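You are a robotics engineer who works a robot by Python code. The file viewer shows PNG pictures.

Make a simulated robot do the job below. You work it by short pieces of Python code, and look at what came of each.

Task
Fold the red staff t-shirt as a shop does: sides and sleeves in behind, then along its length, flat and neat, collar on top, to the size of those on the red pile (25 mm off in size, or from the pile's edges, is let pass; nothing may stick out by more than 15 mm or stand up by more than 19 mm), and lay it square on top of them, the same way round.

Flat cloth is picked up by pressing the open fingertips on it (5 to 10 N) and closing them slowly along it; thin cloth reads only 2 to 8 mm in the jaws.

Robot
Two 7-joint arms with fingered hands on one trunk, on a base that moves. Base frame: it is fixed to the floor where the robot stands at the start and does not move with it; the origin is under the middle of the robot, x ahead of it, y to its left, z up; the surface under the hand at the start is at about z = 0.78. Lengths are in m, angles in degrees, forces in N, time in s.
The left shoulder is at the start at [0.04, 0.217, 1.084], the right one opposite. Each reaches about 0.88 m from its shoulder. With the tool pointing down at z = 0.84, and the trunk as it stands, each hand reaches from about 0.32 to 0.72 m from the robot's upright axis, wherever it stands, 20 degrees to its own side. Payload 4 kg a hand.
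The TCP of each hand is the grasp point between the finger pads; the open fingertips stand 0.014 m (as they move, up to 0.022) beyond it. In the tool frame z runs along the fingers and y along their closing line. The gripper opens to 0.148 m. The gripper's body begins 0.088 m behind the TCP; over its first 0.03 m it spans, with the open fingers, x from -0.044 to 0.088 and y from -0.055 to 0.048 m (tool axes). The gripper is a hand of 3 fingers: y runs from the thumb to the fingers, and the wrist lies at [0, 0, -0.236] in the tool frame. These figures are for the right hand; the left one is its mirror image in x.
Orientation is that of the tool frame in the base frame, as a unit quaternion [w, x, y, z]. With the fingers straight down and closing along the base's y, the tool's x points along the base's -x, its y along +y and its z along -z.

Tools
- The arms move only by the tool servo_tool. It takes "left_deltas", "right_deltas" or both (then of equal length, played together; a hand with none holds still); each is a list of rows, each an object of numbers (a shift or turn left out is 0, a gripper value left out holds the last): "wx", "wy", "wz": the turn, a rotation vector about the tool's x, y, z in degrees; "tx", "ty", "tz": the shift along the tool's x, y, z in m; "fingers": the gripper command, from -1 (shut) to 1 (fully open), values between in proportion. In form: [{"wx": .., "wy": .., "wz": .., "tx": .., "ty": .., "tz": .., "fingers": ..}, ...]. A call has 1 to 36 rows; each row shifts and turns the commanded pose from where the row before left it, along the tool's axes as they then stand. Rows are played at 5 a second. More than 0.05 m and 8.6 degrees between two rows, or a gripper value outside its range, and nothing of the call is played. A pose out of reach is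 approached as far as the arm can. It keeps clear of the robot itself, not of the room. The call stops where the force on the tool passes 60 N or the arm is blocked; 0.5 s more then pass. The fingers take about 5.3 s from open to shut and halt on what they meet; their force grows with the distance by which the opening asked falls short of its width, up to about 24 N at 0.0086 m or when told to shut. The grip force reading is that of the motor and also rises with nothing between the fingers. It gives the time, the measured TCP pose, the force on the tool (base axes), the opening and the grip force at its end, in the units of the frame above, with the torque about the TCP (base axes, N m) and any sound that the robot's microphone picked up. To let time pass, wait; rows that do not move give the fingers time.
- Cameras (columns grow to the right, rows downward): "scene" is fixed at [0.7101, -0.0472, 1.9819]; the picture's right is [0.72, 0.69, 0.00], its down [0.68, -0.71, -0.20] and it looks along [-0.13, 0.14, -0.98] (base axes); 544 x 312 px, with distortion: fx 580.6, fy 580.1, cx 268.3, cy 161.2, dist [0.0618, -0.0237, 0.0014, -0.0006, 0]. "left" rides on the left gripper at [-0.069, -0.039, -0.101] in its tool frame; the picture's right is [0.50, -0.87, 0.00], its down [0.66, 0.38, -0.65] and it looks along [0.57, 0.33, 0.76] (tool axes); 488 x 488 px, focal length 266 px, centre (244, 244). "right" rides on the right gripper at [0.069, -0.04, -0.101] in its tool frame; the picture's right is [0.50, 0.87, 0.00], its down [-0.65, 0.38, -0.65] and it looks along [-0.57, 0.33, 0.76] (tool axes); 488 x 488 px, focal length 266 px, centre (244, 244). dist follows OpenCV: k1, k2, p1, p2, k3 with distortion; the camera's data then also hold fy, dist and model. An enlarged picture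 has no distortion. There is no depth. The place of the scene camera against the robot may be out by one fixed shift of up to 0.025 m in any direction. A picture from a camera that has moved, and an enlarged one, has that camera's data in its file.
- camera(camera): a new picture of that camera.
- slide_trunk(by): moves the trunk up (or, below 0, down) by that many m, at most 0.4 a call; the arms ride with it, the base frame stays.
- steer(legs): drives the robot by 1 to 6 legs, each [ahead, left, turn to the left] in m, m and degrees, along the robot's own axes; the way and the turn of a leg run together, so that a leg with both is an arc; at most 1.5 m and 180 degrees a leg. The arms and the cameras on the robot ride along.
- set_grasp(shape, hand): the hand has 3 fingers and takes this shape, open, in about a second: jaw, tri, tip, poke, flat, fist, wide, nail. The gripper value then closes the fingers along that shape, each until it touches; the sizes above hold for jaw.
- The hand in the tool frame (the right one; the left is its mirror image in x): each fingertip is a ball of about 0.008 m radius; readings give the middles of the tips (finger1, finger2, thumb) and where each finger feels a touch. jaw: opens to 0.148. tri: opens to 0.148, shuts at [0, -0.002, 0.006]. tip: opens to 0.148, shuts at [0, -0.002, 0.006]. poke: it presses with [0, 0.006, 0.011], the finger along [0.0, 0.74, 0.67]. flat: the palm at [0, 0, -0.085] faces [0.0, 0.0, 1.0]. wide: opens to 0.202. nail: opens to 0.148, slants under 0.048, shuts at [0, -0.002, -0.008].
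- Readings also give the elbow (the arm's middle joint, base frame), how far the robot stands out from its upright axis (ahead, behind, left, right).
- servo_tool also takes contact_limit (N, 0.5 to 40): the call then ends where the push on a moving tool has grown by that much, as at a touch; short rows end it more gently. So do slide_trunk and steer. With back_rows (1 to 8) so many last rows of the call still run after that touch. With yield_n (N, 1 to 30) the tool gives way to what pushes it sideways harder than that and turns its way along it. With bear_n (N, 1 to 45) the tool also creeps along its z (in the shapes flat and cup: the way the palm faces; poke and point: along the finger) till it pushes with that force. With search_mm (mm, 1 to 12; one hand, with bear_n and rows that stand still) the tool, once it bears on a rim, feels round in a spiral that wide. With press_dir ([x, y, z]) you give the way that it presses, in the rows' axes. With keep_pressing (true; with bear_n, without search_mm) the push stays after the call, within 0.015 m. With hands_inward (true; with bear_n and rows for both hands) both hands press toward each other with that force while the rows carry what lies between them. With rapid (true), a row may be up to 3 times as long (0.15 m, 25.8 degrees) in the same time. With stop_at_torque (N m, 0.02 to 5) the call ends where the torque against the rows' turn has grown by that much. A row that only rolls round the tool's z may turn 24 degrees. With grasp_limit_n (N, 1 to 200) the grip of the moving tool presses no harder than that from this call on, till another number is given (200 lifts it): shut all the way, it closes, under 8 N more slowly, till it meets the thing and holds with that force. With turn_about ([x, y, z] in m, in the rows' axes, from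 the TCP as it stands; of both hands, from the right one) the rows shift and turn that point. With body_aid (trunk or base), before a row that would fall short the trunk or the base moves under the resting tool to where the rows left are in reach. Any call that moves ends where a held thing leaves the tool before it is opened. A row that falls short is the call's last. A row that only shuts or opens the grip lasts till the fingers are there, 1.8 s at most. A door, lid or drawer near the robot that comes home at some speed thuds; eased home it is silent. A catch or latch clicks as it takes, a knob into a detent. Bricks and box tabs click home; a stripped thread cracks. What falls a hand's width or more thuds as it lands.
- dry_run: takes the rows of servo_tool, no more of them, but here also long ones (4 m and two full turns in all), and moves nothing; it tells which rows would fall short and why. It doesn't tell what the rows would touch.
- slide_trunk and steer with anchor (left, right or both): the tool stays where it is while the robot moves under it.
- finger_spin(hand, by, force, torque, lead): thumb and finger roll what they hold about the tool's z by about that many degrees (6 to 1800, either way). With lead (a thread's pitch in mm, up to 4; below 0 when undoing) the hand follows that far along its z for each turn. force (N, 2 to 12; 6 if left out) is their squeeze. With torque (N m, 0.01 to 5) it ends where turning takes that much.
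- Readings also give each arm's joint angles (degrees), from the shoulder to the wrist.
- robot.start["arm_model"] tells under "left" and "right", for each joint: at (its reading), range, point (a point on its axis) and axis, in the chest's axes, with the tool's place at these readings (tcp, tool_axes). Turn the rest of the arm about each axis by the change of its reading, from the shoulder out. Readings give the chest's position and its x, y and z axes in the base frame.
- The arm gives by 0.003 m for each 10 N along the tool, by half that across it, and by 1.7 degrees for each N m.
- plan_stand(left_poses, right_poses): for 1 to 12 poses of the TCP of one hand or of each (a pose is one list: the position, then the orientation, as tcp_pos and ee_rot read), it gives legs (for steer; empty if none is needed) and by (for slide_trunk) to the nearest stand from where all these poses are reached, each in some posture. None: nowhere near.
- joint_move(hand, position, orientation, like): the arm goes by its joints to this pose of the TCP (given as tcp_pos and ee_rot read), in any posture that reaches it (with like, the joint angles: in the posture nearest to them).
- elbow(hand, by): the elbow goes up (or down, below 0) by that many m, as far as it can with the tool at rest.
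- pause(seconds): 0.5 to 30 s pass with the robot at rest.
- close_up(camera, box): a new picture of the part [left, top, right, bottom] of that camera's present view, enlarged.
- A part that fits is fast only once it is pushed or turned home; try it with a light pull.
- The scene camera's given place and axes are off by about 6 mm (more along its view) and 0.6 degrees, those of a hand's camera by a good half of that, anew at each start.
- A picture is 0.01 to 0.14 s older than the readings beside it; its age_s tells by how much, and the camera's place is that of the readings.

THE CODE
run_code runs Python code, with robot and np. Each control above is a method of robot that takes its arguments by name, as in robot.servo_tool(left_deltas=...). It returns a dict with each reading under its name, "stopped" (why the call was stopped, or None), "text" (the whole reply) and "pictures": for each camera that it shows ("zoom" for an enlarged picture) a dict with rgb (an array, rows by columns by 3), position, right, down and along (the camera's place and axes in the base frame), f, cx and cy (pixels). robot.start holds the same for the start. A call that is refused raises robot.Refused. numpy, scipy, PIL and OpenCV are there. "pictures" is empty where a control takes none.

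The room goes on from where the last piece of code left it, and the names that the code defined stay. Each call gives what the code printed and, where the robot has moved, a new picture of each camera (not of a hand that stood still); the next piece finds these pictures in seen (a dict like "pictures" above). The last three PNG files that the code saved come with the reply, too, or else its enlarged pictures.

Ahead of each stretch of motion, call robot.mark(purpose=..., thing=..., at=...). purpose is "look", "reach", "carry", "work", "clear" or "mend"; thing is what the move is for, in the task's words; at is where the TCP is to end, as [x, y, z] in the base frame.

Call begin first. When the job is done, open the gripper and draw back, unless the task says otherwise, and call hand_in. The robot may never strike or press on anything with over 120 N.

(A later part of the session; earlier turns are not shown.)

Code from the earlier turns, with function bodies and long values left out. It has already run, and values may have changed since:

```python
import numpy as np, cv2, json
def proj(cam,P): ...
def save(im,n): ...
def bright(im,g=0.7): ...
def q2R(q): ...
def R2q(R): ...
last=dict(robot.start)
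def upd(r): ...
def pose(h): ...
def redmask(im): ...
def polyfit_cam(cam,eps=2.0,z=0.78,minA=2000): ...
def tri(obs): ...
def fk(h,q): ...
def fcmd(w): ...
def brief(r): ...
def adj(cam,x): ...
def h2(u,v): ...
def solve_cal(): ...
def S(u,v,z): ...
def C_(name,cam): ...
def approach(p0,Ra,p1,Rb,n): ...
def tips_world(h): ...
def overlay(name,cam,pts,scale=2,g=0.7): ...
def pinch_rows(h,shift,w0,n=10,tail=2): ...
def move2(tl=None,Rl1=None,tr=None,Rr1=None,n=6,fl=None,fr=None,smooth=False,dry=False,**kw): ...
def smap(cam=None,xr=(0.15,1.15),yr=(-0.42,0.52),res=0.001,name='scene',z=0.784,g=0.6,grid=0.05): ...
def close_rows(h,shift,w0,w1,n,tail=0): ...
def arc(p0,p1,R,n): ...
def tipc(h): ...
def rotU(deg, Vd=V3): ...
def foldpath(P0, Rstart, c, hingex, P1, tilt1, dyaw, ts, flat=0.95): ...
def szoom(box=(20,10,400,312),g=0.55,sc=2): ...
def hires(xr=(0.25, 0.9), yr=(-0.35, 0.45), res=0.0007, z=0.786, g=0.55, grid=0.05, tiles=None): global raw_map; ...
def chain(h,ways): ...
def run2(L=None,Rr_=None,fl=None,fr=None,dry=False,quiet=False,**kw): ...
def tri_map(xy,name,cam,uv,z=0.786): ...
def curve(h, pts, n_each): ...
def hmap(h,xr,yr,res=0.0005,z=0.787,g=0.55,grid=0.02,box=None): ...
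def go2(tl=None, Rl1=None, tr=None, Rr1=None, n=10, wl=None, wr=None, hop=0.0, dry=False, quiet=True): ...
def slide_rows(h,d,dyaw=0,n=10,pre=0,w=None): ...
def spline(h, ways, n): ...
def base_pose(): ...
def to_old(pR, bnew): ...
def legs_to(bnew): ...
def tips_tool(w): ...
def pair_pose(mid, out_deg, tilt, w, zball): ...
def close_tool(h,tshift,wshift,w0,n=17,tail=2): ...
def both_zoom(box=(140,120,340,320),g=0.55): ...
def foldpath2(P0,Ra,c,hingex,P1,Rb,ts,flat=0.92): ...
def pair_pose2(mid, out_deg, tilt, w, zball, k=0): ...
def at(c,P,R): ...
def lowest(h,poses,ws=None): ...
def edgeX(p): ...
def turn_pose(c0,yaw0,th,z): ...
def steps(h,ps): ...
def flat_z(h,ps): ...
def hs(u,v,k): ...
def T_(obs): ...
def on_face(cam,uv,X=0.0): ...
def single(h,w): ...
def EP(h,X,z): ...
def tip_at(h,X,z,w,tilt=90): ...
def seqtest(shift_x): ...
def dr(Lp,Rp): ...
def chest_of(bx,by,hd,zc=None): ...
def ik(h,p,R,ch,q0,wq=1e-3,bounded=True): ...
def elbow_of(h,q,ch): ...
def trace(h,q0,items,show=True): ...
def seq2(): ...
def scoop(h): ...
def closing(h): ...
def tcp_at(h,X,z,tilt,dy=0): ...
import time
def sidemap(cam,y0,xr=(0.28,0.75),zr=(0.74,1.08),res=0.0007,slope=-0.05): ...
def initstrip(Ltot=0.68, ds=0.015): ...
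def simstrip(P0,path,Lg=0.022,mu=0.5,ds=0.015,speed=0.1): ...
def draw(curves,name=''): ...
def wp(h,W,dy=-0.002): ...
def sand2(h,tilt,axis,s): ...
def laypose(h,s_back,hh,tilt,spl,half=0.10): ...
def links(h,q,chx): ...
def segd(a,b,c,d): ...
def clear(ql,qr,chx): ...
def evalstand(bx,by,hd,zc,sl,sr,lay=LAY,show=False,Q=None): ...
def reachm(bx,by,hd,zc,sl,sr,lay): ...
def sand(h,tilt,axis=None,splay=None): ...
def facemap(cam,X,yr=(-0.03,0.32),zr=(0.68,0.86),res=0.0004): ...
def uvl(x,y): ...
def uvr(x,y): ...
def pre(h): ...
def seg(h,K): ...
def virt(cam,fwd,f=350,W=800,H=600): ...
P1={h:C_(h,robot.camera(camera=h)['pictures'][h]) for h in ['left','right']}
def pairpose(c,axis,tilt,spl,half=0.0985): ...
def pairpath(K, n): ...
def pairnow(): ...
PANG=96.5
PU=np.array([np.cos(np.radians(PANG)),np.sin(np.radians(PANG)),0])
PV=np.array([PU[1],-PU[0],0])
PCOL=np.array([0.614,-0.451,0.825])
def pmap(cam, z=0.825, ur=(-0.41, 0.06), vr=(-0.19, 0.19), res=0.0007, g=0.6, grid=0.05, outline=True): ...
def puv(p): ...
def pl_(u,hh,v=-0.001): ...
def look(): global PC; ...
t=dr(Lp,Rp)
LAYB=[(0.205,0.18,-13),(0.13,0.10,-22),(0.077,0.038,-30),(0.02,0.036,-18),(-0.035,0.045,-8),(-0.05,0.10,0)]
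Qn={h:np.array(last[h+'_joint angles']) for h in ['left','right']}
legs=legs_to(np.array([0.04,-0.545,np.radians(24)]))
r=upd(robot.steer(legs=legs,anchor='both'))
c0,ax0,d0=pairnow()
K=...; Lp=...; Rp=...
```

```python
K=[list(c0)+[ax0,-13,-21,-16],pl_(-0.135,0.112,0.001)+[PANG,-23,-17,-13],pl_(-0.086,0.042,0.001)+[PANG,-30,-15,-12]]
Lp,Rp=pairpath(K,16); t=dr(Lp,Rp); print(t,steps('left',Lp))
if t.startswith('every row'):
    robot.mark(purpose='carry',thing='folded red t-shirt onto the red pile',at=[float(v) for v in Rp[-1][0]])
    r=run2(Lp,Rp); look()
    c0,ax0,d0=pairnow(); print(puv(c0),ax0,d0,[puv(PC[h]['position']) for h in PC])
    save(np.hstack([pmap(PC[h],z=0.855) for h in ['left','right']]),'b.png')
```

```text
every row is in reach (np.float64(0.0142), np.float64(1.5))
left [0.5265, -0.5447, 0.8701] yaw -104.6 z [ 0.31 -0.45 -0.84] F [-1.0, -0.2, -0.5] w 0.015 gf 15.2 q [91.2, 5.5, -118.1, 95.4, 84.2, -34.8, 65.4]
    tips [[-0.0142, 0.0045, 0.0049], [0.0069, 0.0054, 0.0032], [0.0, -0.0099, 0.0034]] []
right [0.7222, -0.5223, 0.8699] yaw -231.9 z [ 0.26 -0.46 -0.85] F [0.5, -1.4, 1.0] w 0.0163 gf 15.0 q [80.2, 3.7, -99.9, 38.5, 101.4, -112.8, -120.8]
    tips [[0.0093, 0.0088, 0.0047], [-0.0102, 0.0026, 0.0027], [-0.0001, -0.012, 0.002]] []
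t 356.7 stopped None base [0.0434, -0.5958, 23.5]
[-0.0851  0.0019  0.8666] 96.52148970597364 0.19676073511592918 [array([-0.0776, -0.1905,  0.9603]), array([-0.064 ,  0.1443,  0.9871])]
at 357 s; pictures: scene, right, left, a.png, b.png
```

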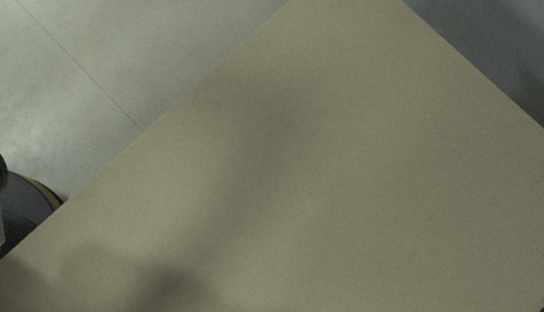

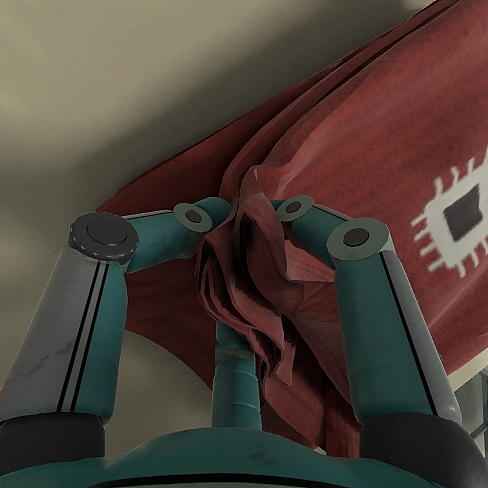

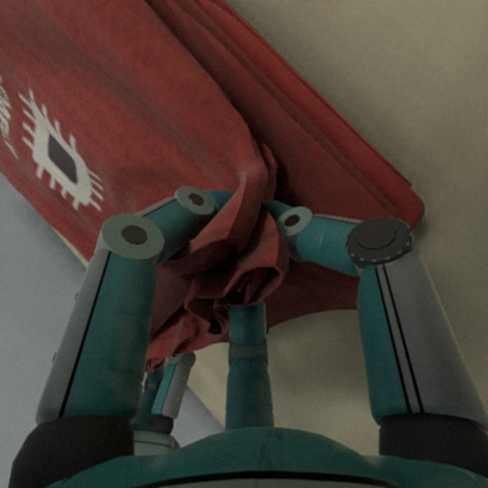

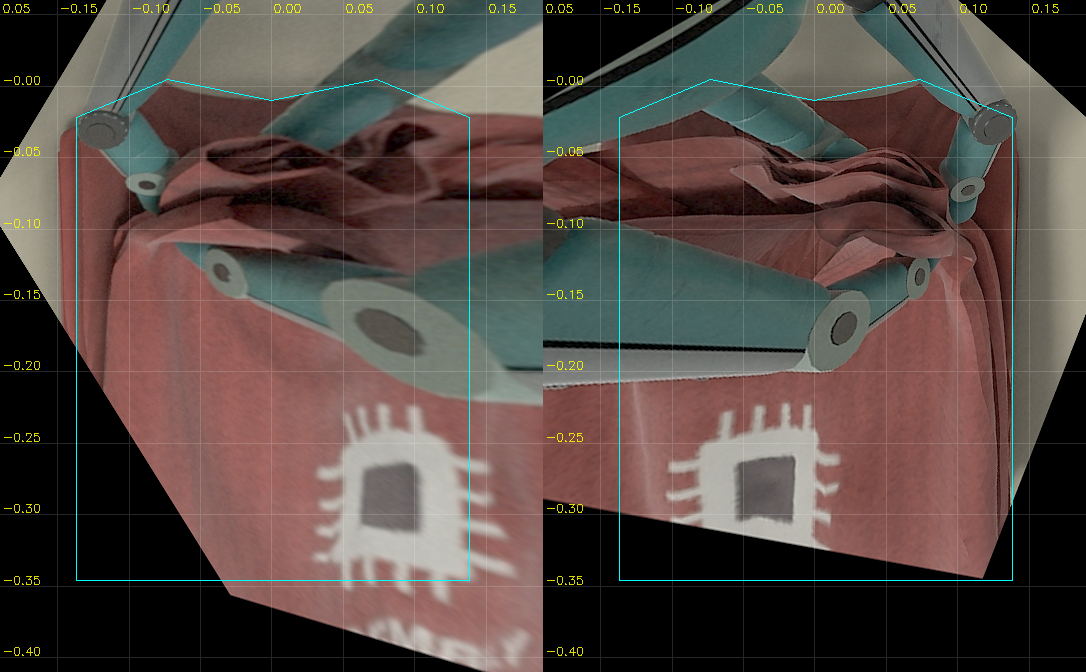

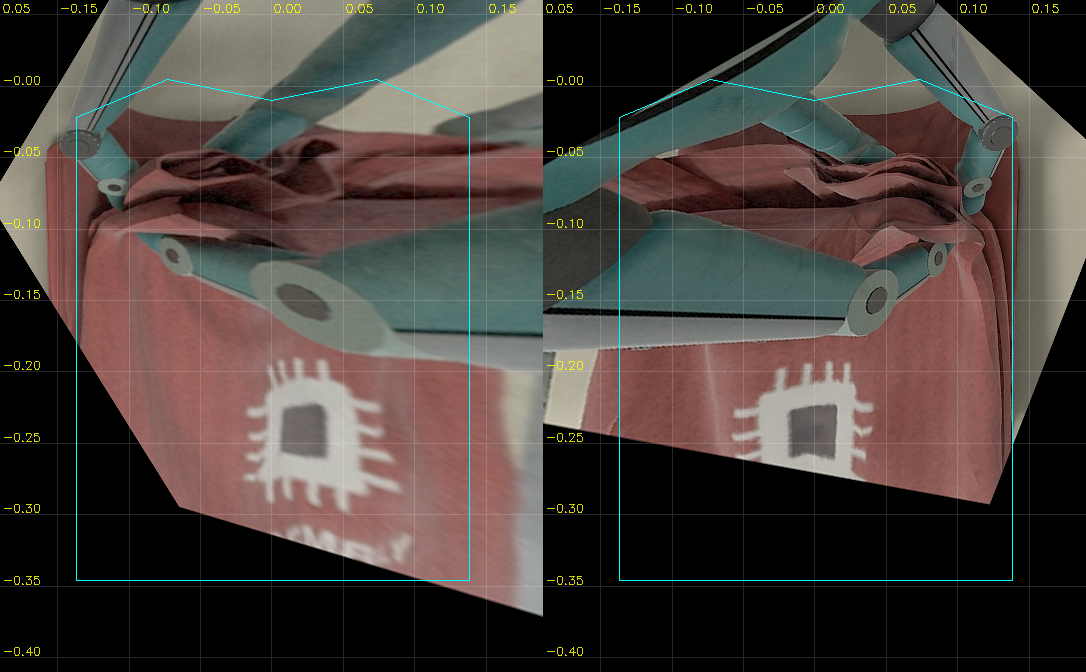

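```python
def crop(c,box,s=5): return cv2.resize(bright(c['rgb'][box[1]:box[3],box[0]:box[2]],0.6),None,fx=s,fy=s,interpolation=cv2.INTER_CUBIC)
save(np.hstack([crop(P1['left'],(90,30,190,210),4),crop(P1['right'],(320,70,420,250),4),crop(PC['left'],(0,60,120,240),4),crop(PC['right'],(388,130,488,310),4)]),'a.png')
```

```text
at 357 s; pictures: a.png
```

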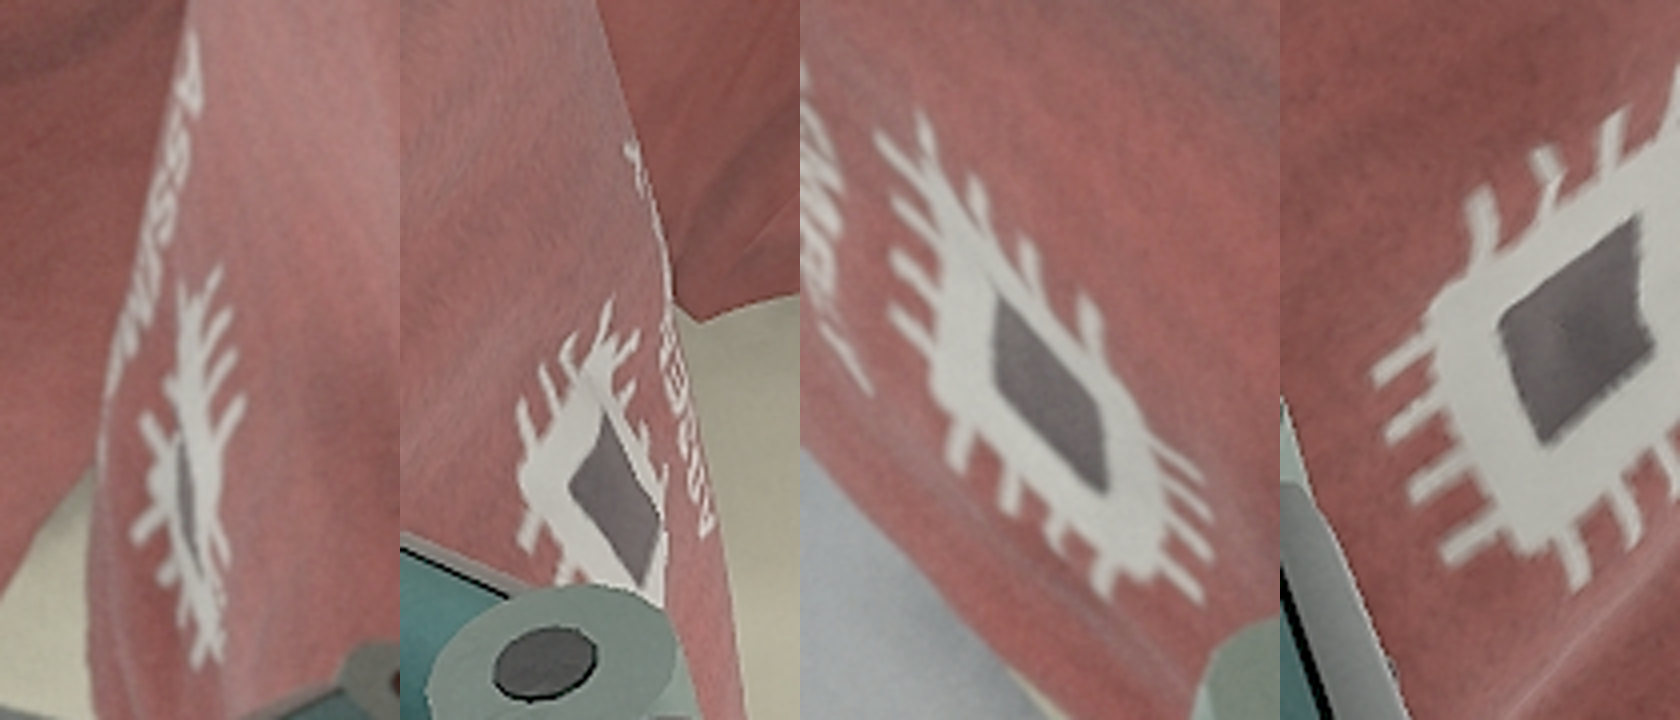

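```python
def cp(x,y,x0,box): return ((x-x0+0.5)/4-0.5+box[0],(y+0.5)/4-0.5+box[1])
b1,b2,b3,b4=(90,30),(320,70),(0,60),(388,130)
X,e=tri([(P1['left'],cp(187,503,0,b1)),(P1['right'],cp(617,500,400,b2))]); print('chip hanging',X,e,'pinch z 1.160 ->',1.160-X[2])
X,e=tri([(P1['left'],cp(195,70,0,b1)),(P1['right'],cp(708,525,400,b2))]); print('A hanging',X,e,1.160-X[2])
X,e=tri([(PC['left'],cp(1050,388,800,b3)),(PC['right'],cp(1585,335,1280,b4))]); print('chip now',puv(X),e)
for nm,a,b in [('top far',(1107,495),(1498,320)),('top near',(1100,400),(1546,447)),('low far',(994,375),(1641,212)),('low near',(999,288),(1655,352))]:
    X,e=tri([(PC['left'],cp(*a,800,b3)),(PC['right'],cp(*b,1280,b4))]); print(nm,puv(X),e)
for h in ['left','right']: print([puv(p) for p in tips_world(h)])
save(both_zoom((120,120,400,400)),'b.png')
```

```text
chip hanging [ 0.68771941 -0.49680772  1.01247033] [array([-0.6, -0.2]), array([-0.7,  0.2])] pinch z 1.160 -> 0.14752967277062146
A hanging [ 0.66695271 -0.43916517  0.93963458] [array([-0.9, -0.4]), array([-0.7,  0.2])] 0.22036541616735383
chip now [-0.232   0.0066  0.8618] [array([-1.4, -0.2]), array([-1.7,  0.2])]
top far [-0.2149  0.0215  0.8613] [array([-0.7, -0.1]), array([-0.9,  0.2])]
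top near [-0.216  -0.0071  0.863 ] [array([-1.8, -0.3]), array([-2. ,  0.2])]
low far [-0.2499  0.021   0.8618] [array([-1.4, -0.2]), array([-1.8,  0.3])]
low near [-0.2459 -0.0067  0.8625] [array([-2.5, -0.4]), array([-2.8,  0.3])]
[array([-0.0986, -0.0994,  0.8725]), array([-0.0808, -0.0889,  0.8676]), array([-0.0816, -0.1049,  0.8629])]
[array([-0.0965,  0.0975,  0.8716]), array([-0.0786,  0.0928,  0.8625]), array([-0.0777,  0.11  ,  0.867 ])]
at 359 s; pictures: b.png
```

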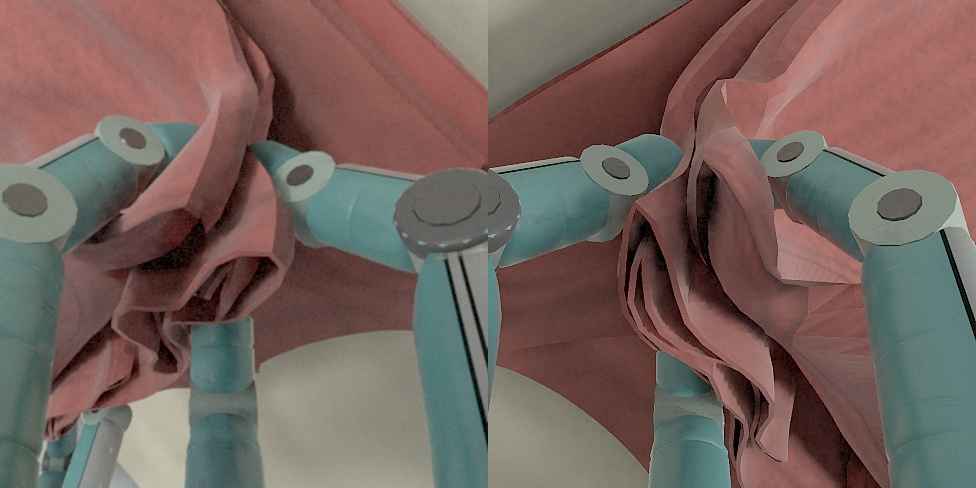

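```python
def kpath(K):
    L=[];R_=[];ws=[]; prev=np.array(K[0][:-1],float)
    for k in K[1:]:
        cur=np.array(k[:-1],float)
        for i in range(1,k[-1]+1):
            u,hh,tl,sl,sr,w=prev+(cur-prev)*i/k[-1]; o=pairpose(pl_(u,hh,0.001),PANG,tl,(sl,sr)); L.append(o['left']); R_.append(o['right']); ws.append(w)
        prev=cur
    return L,R_,ws
K=[(-0.085,0.042,-30,-15,-12,0.015,0),(-0.082,0.035,-31,-15,-12,0.015,2),(-0.076,0.036,-30,-15,-12,0.04,5),(-0.06,0.037,-26,-15,-12,0.06,5),(0.0,0.038,-14,-15,-12,0.06,8),(0.04,0.043,-5,-15,-13,0.06,5),(0.05,0.075,0,-16,-14,0.06,3),(0.03,0.14,0,-16,-14,0.06,5)]
Lp,Rp,ws=kpath(K); f=[fcmd(w) for w in ws]; f[:2]=[-1,-1]
t=dr(Lp,Rp); print(t,len(Lp),steps('left',Lp),lowest('left',Lp,ws),lowest('right',Rp,ws))
if t.startswith('every row'):
    robot.mark(purpose='clear',thing='folded red t-shirt on the red pile',at=[float(v) for v in Rp[-1][0]])
    r=run2(Lp,Rp,f,f)
    PC={h:C_(h,robot.camera(camera=h)['pictures'][h]) for h in ['left','right']}
    save(np.hstack([pmap(PC[h],z=0.85) for h in ['left','right']]),'a.png')
```

```text
every row is in reach 33 (np.float64(0.0136), np.float64(1.8)) 0.8363 0.8378
left [0.5118, -0.4328, 0.9688] yaw -114.5 z [ 0.28  0.02 -0.96] F [-1.1, -0.3, -0.1] w 0.0591 gf 0.0 q [113.6, 4.4, -122.5, 102.5, 107.3, -61.2, 66.0]
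    tips [[-0.032, 0.0193, 0.0063], [0.0335, 0.0195, 0.0059], [-0.0003, -0.0379, 0.0062]] []
right [0.7066, -0.4101, 0.9687] yaw -232.5 z [ 0.24  0.02 -0.97] F [-0.2, -1.2, -0.7] w 0.0584 gf 0.0 q [89.0, 9.6, -89.2, 53.7, 106.9, -100.1, -117.6]
    tips [[0.0338, 0.0191, 0.0057], [-0.0327, 0.0186, 0.0061], [-0.0001, -0.0381, 0.0059]] []
t 368.4 stopped None base [0.0434, -0.5958, 23.5]
at 368 s; pictures: scene, right, left, a.png
```

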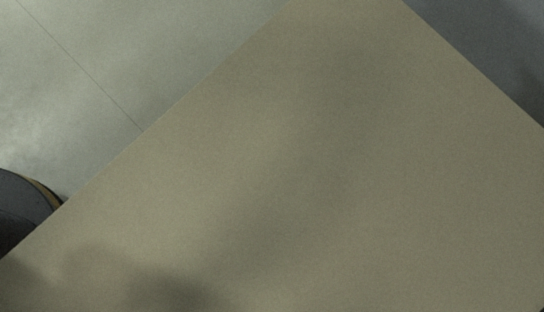

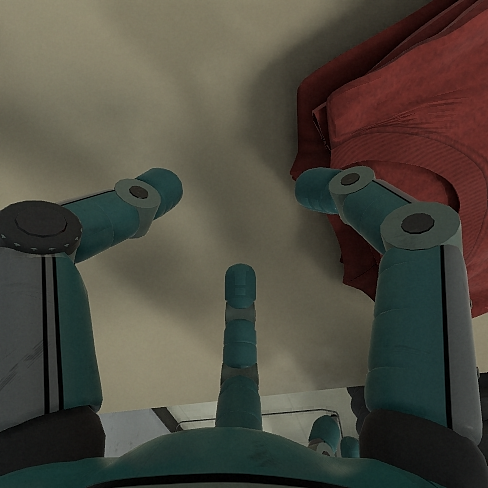

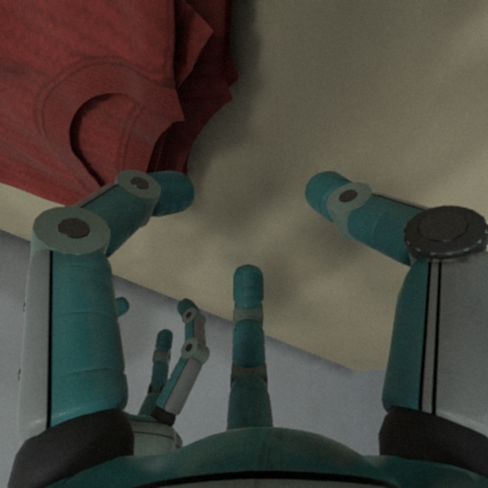

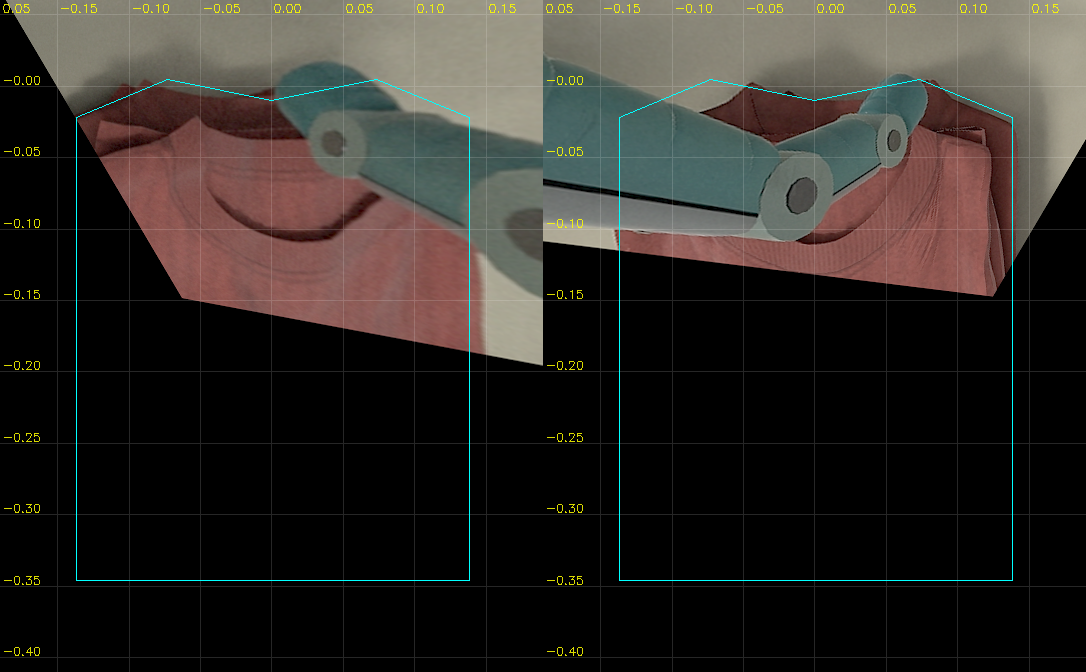

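```python
def viewpose(h,u,v,z,tilt,spl,axis=None):
    R=sand2(h,tilt,PANG if axis is None else axis,spl); return np.r_[(PCOL+PU*u+PV*v)[:2],z],R
def camat(h,p,R):
    s=1 if h=='right' else -1
    return dict(position=p+R.apply([s*0.069,-0.04,-0.101]),right=R.apply([0.5,s*0.866,0]),down=R.apply([-s*0.655,0.38,-0.652]),along=R.apply([-s*0.567,0.327,0.757]),f=266,cx=244,cy=244)
cor=np.array([PCOL+PU*u+PV*v+[0,0,0.03] for u,v in [(0,-0.14),(0,0.14),(-0.35,0.14),(-0.35,-0.14)]])
VL=viewpose('left',-0.15,-0.13,1.16,-12,-4); VR=viewpose('right',-0.14,0.125,1.16,-8,-6)
for h,V_ in [('left',VL),('right',VR)]: print(h,np.round(proj(camat(h,*V_),cor)),puv(camat(h,*V_)['position']))
Lp=spline('left',[VL],16); Rp=spline('right',[VR],16); t=dr(Lp,Rp); print(t,steps('left',Lp))
```

```text
left [[380. 162.]
 [271. 269.]
 [117. 176.]
 [163.  -2.]] [-0.1689 -0.206   1.2621]
right [[239. 288.]
 [147. 172.]
 [365.  30.]
 [409. 205.]] [-0.1644  0.1832  1.2722]
every row is in reach (np.float64(0.0198), np.float64(1.2))
at 368 s; pictures: scene
```

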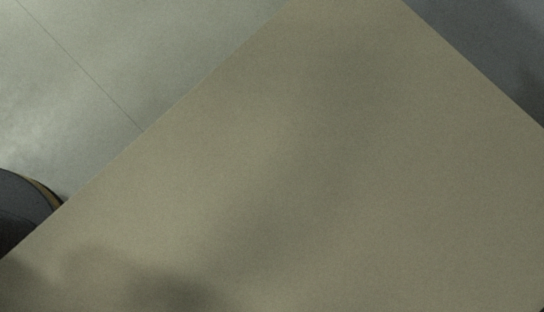

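```python
VL=viewpose('left',-0.155,-0.125,1.175,-12,1); VR=viewpose('right',-0.14,0.125,1.175,-12,-5)
for h,V_ in [('left',VL),('right',VR)]: print(h,np.round(proj(camat(h,*V_),cor)),puv(camat(h,*V_)['position']))
Lp=spline('left',[VL],17); Rp=spline('right',[VR],17); t=dr(Lp,Rp); print(t)
def survey(z=0.85):
    global PC,PZ
    PC={h:C_(h,robot.camera(camera=h)['pictures'][h]) for h in ['left','right']}; PZ={}
    for h in PC:
        uv=proj(PC[h],cor); lo=uv.min(0)-12; hi=uv.max(0)+12; s=min(488,max(hi-lo)); c=(lo+hi)/2; a=np.clip(c-s/2,0,488-s)
        PZ[h]=C_(h,robot.close_up(camera=h,box=[int(a[0]),int(a[1]),int(a[0]+s),int(a[1]+s)])['pictures']['zoom'])
    save(np.hstack([pmap(PZ[h],z=z,res=0.00055) for h in ['left','right']]),'a.png')
    save(np.hstack([cv2.resize(bright(PZ[h]['rgb'],0.55),None,fx=1.5,fy=1.5,interpolation=cv2.INTER_CUBIC) for h in ['left','right']]),'b.png')
if t.startswith('every row'):
    robot.mark(purpose='look',thing='folded red t-shirt on the red pile (measure it)',at=[float(v) for v in VR[0]])
    r=run2(Lp,Rp,1.0,1.0); survey()
```

```text
left [[371. 170.]
 [269. 279.]
 [116. 190.]
 [166.  25.]] [-0.1726 -0.1924  1.2832]
right [[229. 288.]
 [135. 175.]
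 [338.  39.]
 [386. 201.]] [-0.1567  0.1851  1.2876]
every row is in reach
left [0.5085, -0.5889, 1.1409] yaw -113.1 z [ 0.05 -0.16 -0.99] F [-0.1, -0.5, 0.6] w 0.1479 gf 0.1 q [118.9, -8.9, -98.4, 73.6, 151.0, -92.0, 59.5]
    tips [[-0.0715, 0.0402, 0.0067], [0.0712, 0.0418, 0.0063], [0.0, -0.0821, 0.0063]] []
right [0.7484, -0.5489, 1.1408] yaw -233.0 z [ 0.13 -0.16 -0.98] F [0.0, -1.2, -0.3] w 0.1479 gf 0.0 q [105.1, 12.6, -89.3, 34.5, 132.3, -133.2, -124.7]
    tips [[0.071, 0.0408, 0.0061], [-0.0717, 0.041, 0.0063], [-0.0003, -0.0817, 0.0056]] []
t 371.9 stopped stopped in row 16 (left hand): the arm was blocked (arm near the other arm); the commanded pose is now the measured one base [0.0434, -0.5959, 23.5]
at 372 s; pictures: scene, right, left, a.png, b.png
```

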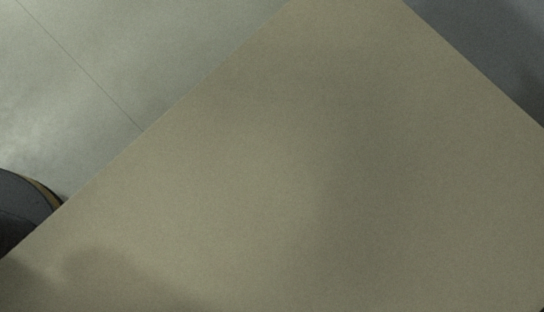

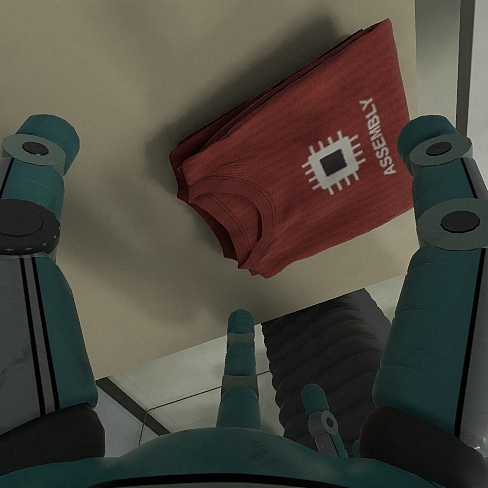

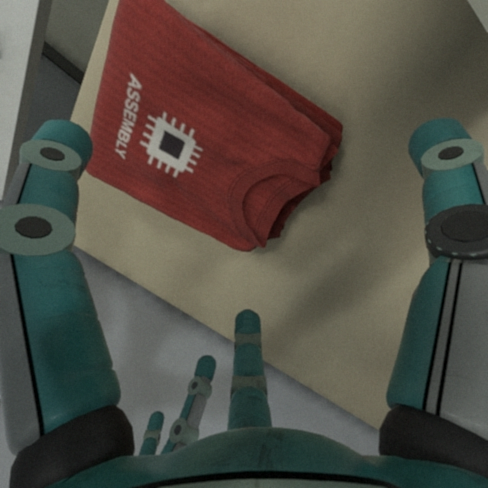

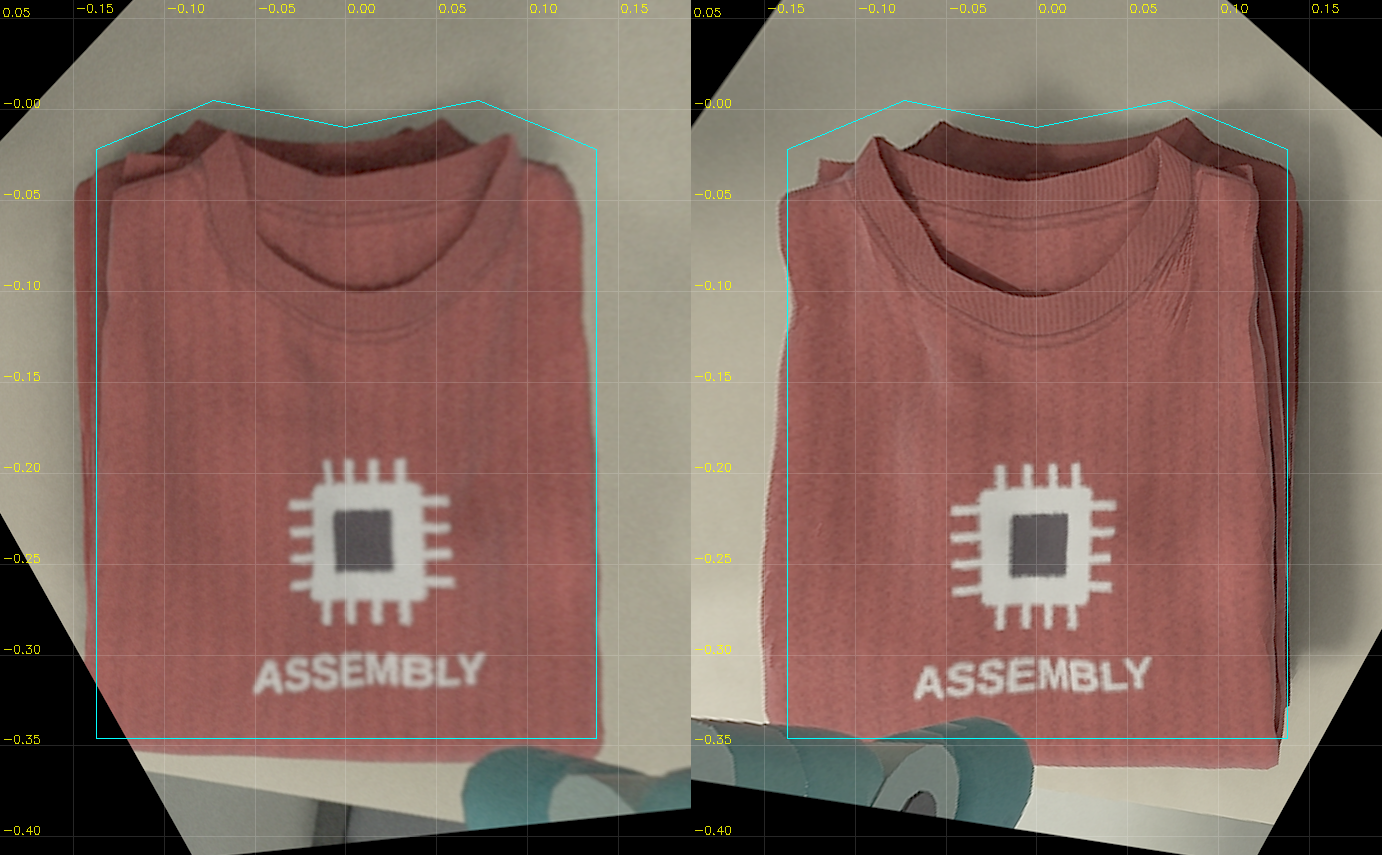

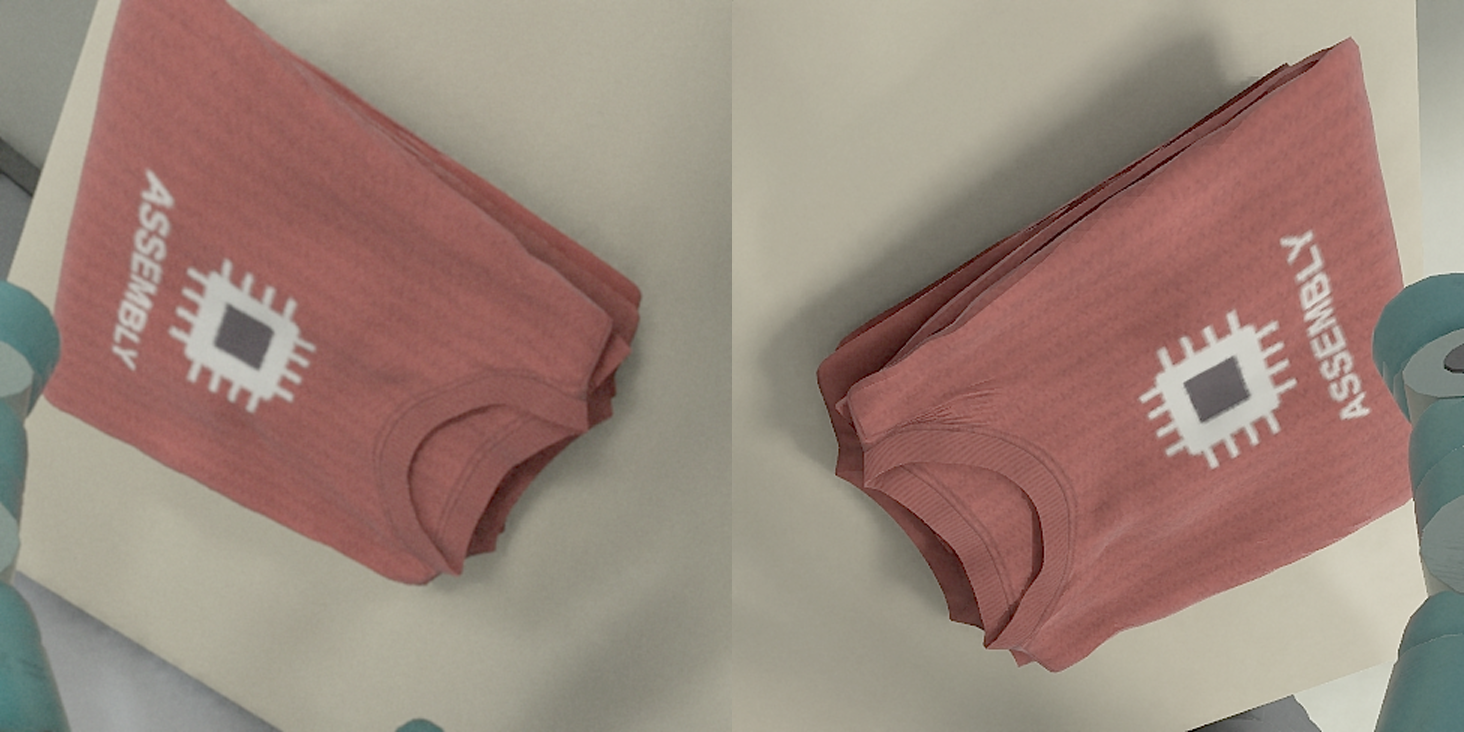

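```python
for nm,a,b in [('near tip',(586,430),(986,648)),('far tip',(461,574),(864,487)),('near hem corner',(630,345),(1020,665)),('pile near tip',(611,416),(952,621)),('pile far tip',(495,550),(836,474)),('chip',(243,338),(1218,388)),('far fold corner',(45,400),(1354,39)),('far shoulder',(425,585),(850,388))]:
    X,e=tri([(PZ['left'],uvl(*a)),(PZ['right'],uvr(*b))]); print(nm,puv(X),e)
# sharper tiles for a plane sweep
def tiles(h,n=3):
    uv=proj(PC[h],cor); lo=np.clip(uv.min(0)-15,0,488); hi=np.clip(uv.max(0)+15,0,488); out=[]
    s=int(max(hi-lo)/n*1.25)
    for x in np.linspace(lo[0],hi[0]-s,n):
        for y in np.linspace(lo[1],hi[1]-s,n):
            x_,y_=int(np.clip(x,0,488-s)),int(np.clip(y,0,488-s))
            out.append(C_(h,robot.close_up(camera=h,box=[x_,y_,x_+s,y_+s])['pictures']['zoom']))
    return out
TL={h:tiles(h) for h in PC}
UR=(-0.39,0.03); VR_=(-0.17,0.17)
def rect(T,z,res=0.0006,du=0):
    us=np.arange(UR[1],UR[0],-res); vs=np.arange(VR_[0],VR_[1],res); U_,V_=np.meshgrid(us+du,vs,indexing='ij')
    P=np.r_[PCOL[:2],0]+U_[...,None]*PU+V_[...,None]*PV; P[...,2]=z
    acc=0; ws=0
    for c in T:
        uv=proj(c,P).astype(np.float32); w=np.clip(np.minimum(np.minimum(uv[...,0],487-uv[...,0]),np.minimum(uv[...,1],487-uv[...,1]))-2,0,40)
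        acc=acc+cv2.remap(c['rgb'],uv[...,0],uv[...,1],cv2.INTER_LINEAR).astype(np.float32)*w[...,None]; ws=ws+w
    return acc/np.maximum(ws,1e-6)[...,None]
A=[rect(TL[h],0.856) for h in ['left','right']]
def hp(a):
    g=np.log(a.sum(2)+10); return cv2.GaussianBlur(g,(0,0),1.3)-cv2.GaussianBlur(g,(0,0),6)
save(np.hstack([bright(a.astype(np.uint8),0.55) for a in A]),'a.png')
save(np.hstack([np.clip(128+hp(a)*3000,0,255).astype(np.uint8) for a in A]),'b.png')
```

```text
near tip [-0.0221 -0.0727  0.8756] [array([-0.7, -0.6]), array([-0.6,  0.5])]
far tip [-0.0213  0.0719  0.8731] [array([-0.3, -0.3]), array([-0.3,  0.3])]
near hem corner [-0.027  -0.1213  0.8467] [array([-1.1, -0.9]), array([-0.8,  0.7])]
pile near tip [ 0.0041 -0.0723  0.8191] [array([-0.9, -0.7]), array([-0.7,  0.6])]
pile far tip [0.0071 0.0737 0.8151] [array([-0.5, -0.4]), array([-0.6,  0.4])]
chip [-0.2369  0.0057  0.8586] [array([-1.5, -0.7]), array([-1.6,  0.8])]
far fold corner [-0.3515  0.132   0.8617] [array([-3.2, -0.7]), array([-4.7,  3. ])]
far shoulder [-0.0365  0.1196  0.8449] [array([-4.6, -3.2]), array([-6. ,  4.9])]
at 372 s; pictures: a.png, b.png
```

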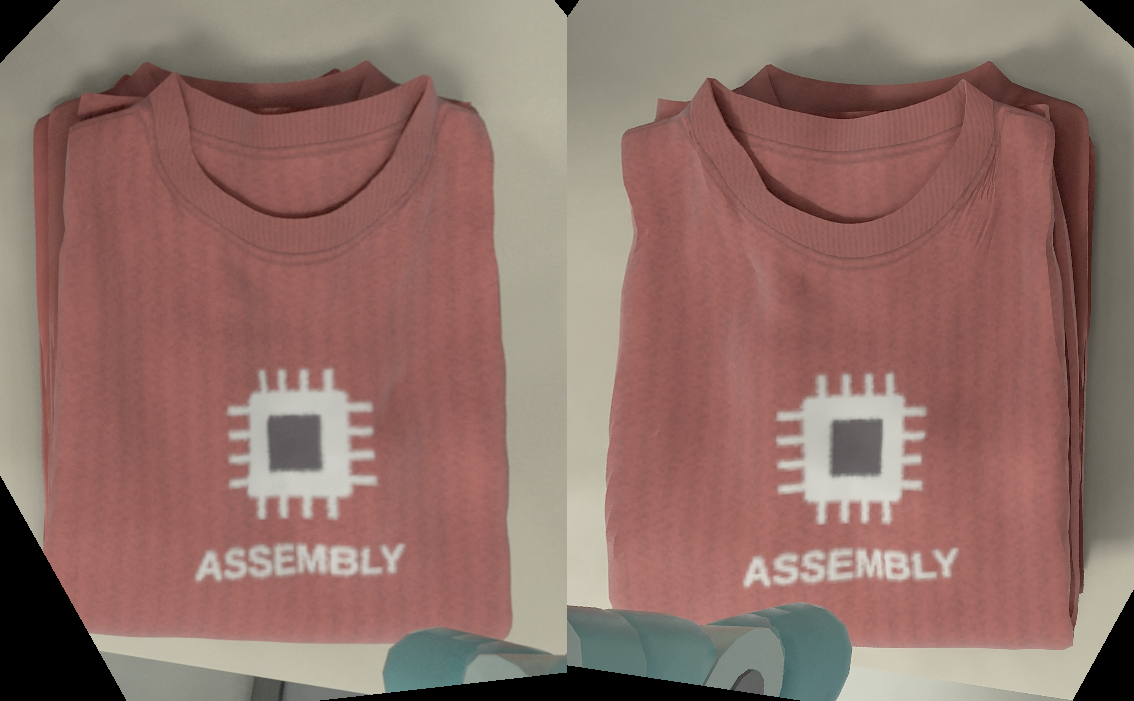

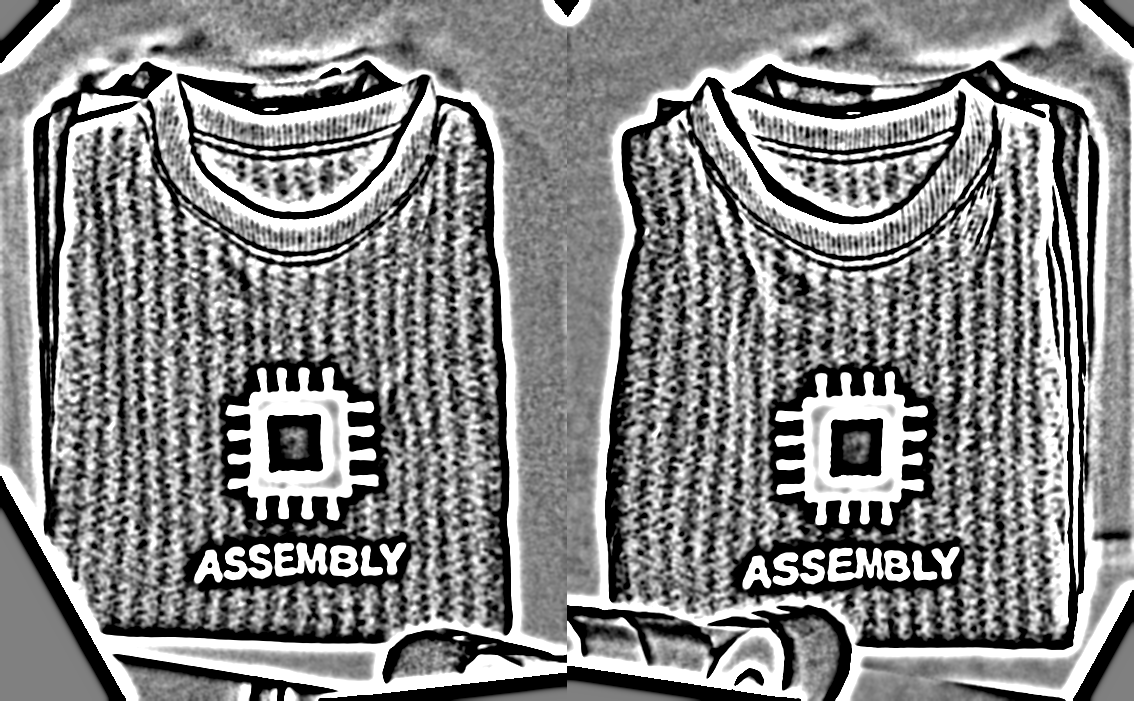

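```python
from scipy.ndimage import median_filter
def hp2(a):
    g=np.log(a.sum(2)+10); d=cv2.GaussianBlur(g,(0,0),1.0)-cv2.GaussianBlur(g,(0,0),3.0)
    return d/np.sqrt(cv2.GaussianBlur(d*d,(0,0),4)+2e-6)
def sweep(TL,zs=np.arange(0.812,0.892,0.001),sh=range(1,8),sig=7):
    C=[]
    for z in zs:
        a=hp2(rect(TL['left'],z)); b=hp2(rect(TL['right'],z))
        C.append(np.stack([cv2.GaussianBlur(a*np.roll(b,-s,0),(0,0),sig)[::4,::4] for s in sh]))
    C=np.array(C); return zs,C
def hshow(zs,C,base):
    # the row offset between the cameras varies slowly: fit it as a plane
    m=C.max(0); s=m.argmax(0); q=m.max(0); yy,xx=np.mgrid[:s.shape[0],:s.shape[1]]; k=q>0.5
    co=np.linalg.lstsq(np.c_[np.ones(k.sum()),yy[k],xx[k]],s[k],rcond=None)[0]; sf=np.clip(np.round(co[0]+co[1]*yy+co[2]*xx),0,C.shape[1]-1).astype(int)
    D=np.take_along_axis(C,sf[None,None],1)[:,0]; H=zs[D.argmax(0)]; Q=D.max(0); H=median_filter(H,3)
    col=cv2.applyColorMap(np.uint8(np.clip((H-0.835)/0.045,0,1)*255),cv2.COLORMAP_JET)[...,::-1].copy(); col[Q<0.3]=0
    im=cv2.resize(col,(base.shape[1]*3//2,base.shape[0]*3//2),interpolation=cv2.INTER_NEAREST); b=cv2.resize(bright(base.astype(np.uint8),0.5),(im.shape[1],im.shape[0]))
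    im=cv2.addWeighted(im,0.65,b,0.35,0)
    for i in range(4,H.shape[0],7):
        for j in range(4,H.shape[1],7):
            if Q[i,j]>0.3: cv2.putText(im,'%d'%round((H[i,j]-0.825)*1000),(j*6-8,i*6+4),0,0.42,(255,255,255),1)
    return H,Q,im
t0=time.time(); zs,C=sweep(TL); H,Q,im=hshow(zs,C,(A[0]+A[1])/2); save(im,'a.png'); print(time.time()-t0)
k=Q>0.45; print(np.round((np.percentile(H[k],[5,25,50,75,95,99])-0.825)*1000))
```

```text
24.648834943771362
[ 4. 32. 37. 40. 45. 55.]
at 372 s; pictures: a.png
```

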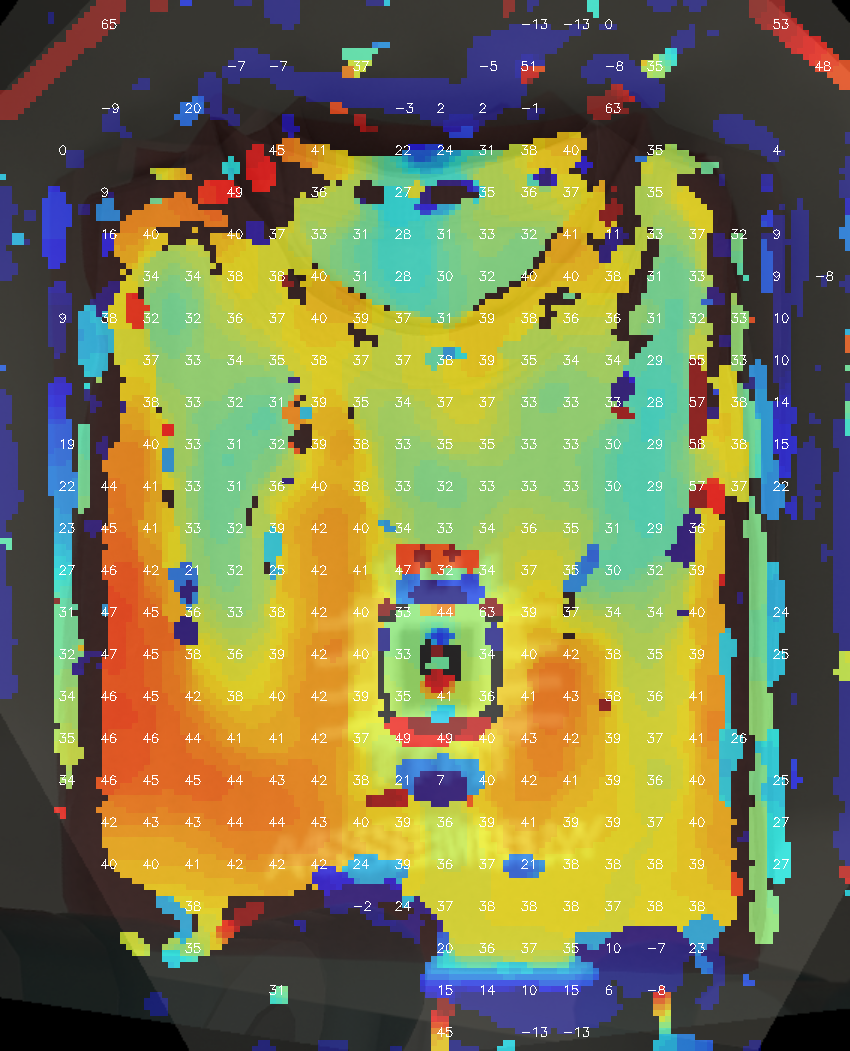

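```python
SV={'left':(-0.093,-12),'right':(0.088,-8)}
def shp(h,u,z,dv=0,tilt=0):
    v,s=SV[h]; R=sand2(h,tilt,PANG,s); v+=dv*np.sign(v)
    return np.r_[(PCOL+PU*u+PV*v)[:2],z]-R.apply([0,0,0.006]),R
Lp=spline('left',[shp('left',-0.085,0.96,0.008),shp('left',-0.072,0.876)],24); Rp=spline('right',[shp('right',-0.08,0.96,0.008),shp('right',-0.069,0.876)],24)
t=dr(Lp+[shp('left',-0.072,0.84),shp('left',-0.05,0.84,0.005)],Rp+[shp('right',-0.069,0.84),shp('right',-0.047,0.84,0.005)]); print(t,steps('left',Lp))
chx=chest_of(*last['robot x, y, heading'])
ql=trace('left',last['left_joint angles'],[(p,chx) for p in Lp[1::3]],show=False); qr=trace('right',last['right_joint angles'],[(p,chx) for p in Rp[1::3]],show=False)
print([round(float(clear(a_,b_,chx)),3) for a_,b_ in zip(ql,qr)],[int(q[3]) for q in qr], 'now',clear(np.array(last['left_joint angles']),np.array(last['right_joint angles']),chx))
if t.startswith('every row'):
    robot.mark(purpose='reach',thing='shoulders of the folded red t-shirt (square it with the pile)',at=[float(v) for v in shp('right',-0.069,0.84)[0]])
    r=run2(Lp,Rp,fcmd(0.02),fcmd(0.02))
    PS0={h:C_(h,robot.camera(camera=h)['pictures'][h]) for h in ['left','right']}
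    for h in ['left','right']: print([puv(p) for p in tips_world(h)])
```

```text
every row is in reach (np.float64(0.0134), np.float64(1.0))
[0.006, 0.022, 0.035, 0.045, 0.051, 0.055, 0.052, 0.05] [37, 44, 51, 57, 61, 64, 63, 62] now -0.0007340394500441119
left [0.5286, -0.5343, 0.8826] yaw -114.2 z [ 0.21  0.03 -0.98] F [-0.6, -0.5, 0.3] w 0.02 gf 0.1 q [98.5, -10.5, -118.9, 85.3, 106.9, -68.2, 69.2]
    tips [[-0.0156, 0.0088, 0.0065], [0.0152, 0.0087, 0.0057], [0.0003, -0.0187, 0.0061]] []
right [0.7082, -0.5095, 0.8821] yaw -233.7 z [ 0.14  0.02 -0.99] F [0.0, -1.1, 0.1] w 0.0212 gf 0.0 q [79.6, 23.2, -86.5, 63.9, 104.0, -97.0, -121.7]
    tips [[0.0158, 0.0091, 0.0057], [-0.0151, 0.0088, 0.0049], [-0.0002, -0.018, 0.006]] []
t 377.9 stopped None base [0.0434, -0.5958, 23.5]
[array([-0.091 , -0.0931,  0.8762]), array([-0.0643, -0.0783,  0.8802]), array([-0.0634, -0.1087,  0.8733])]
[array([-0.087 ,  0.0877,  0.8764]), array([-0.06  ,  0.0727,  0.8751]), array([-0.0597,  0.1032,  0.8784])]
at 378 s; pictures: scene, right, left
```

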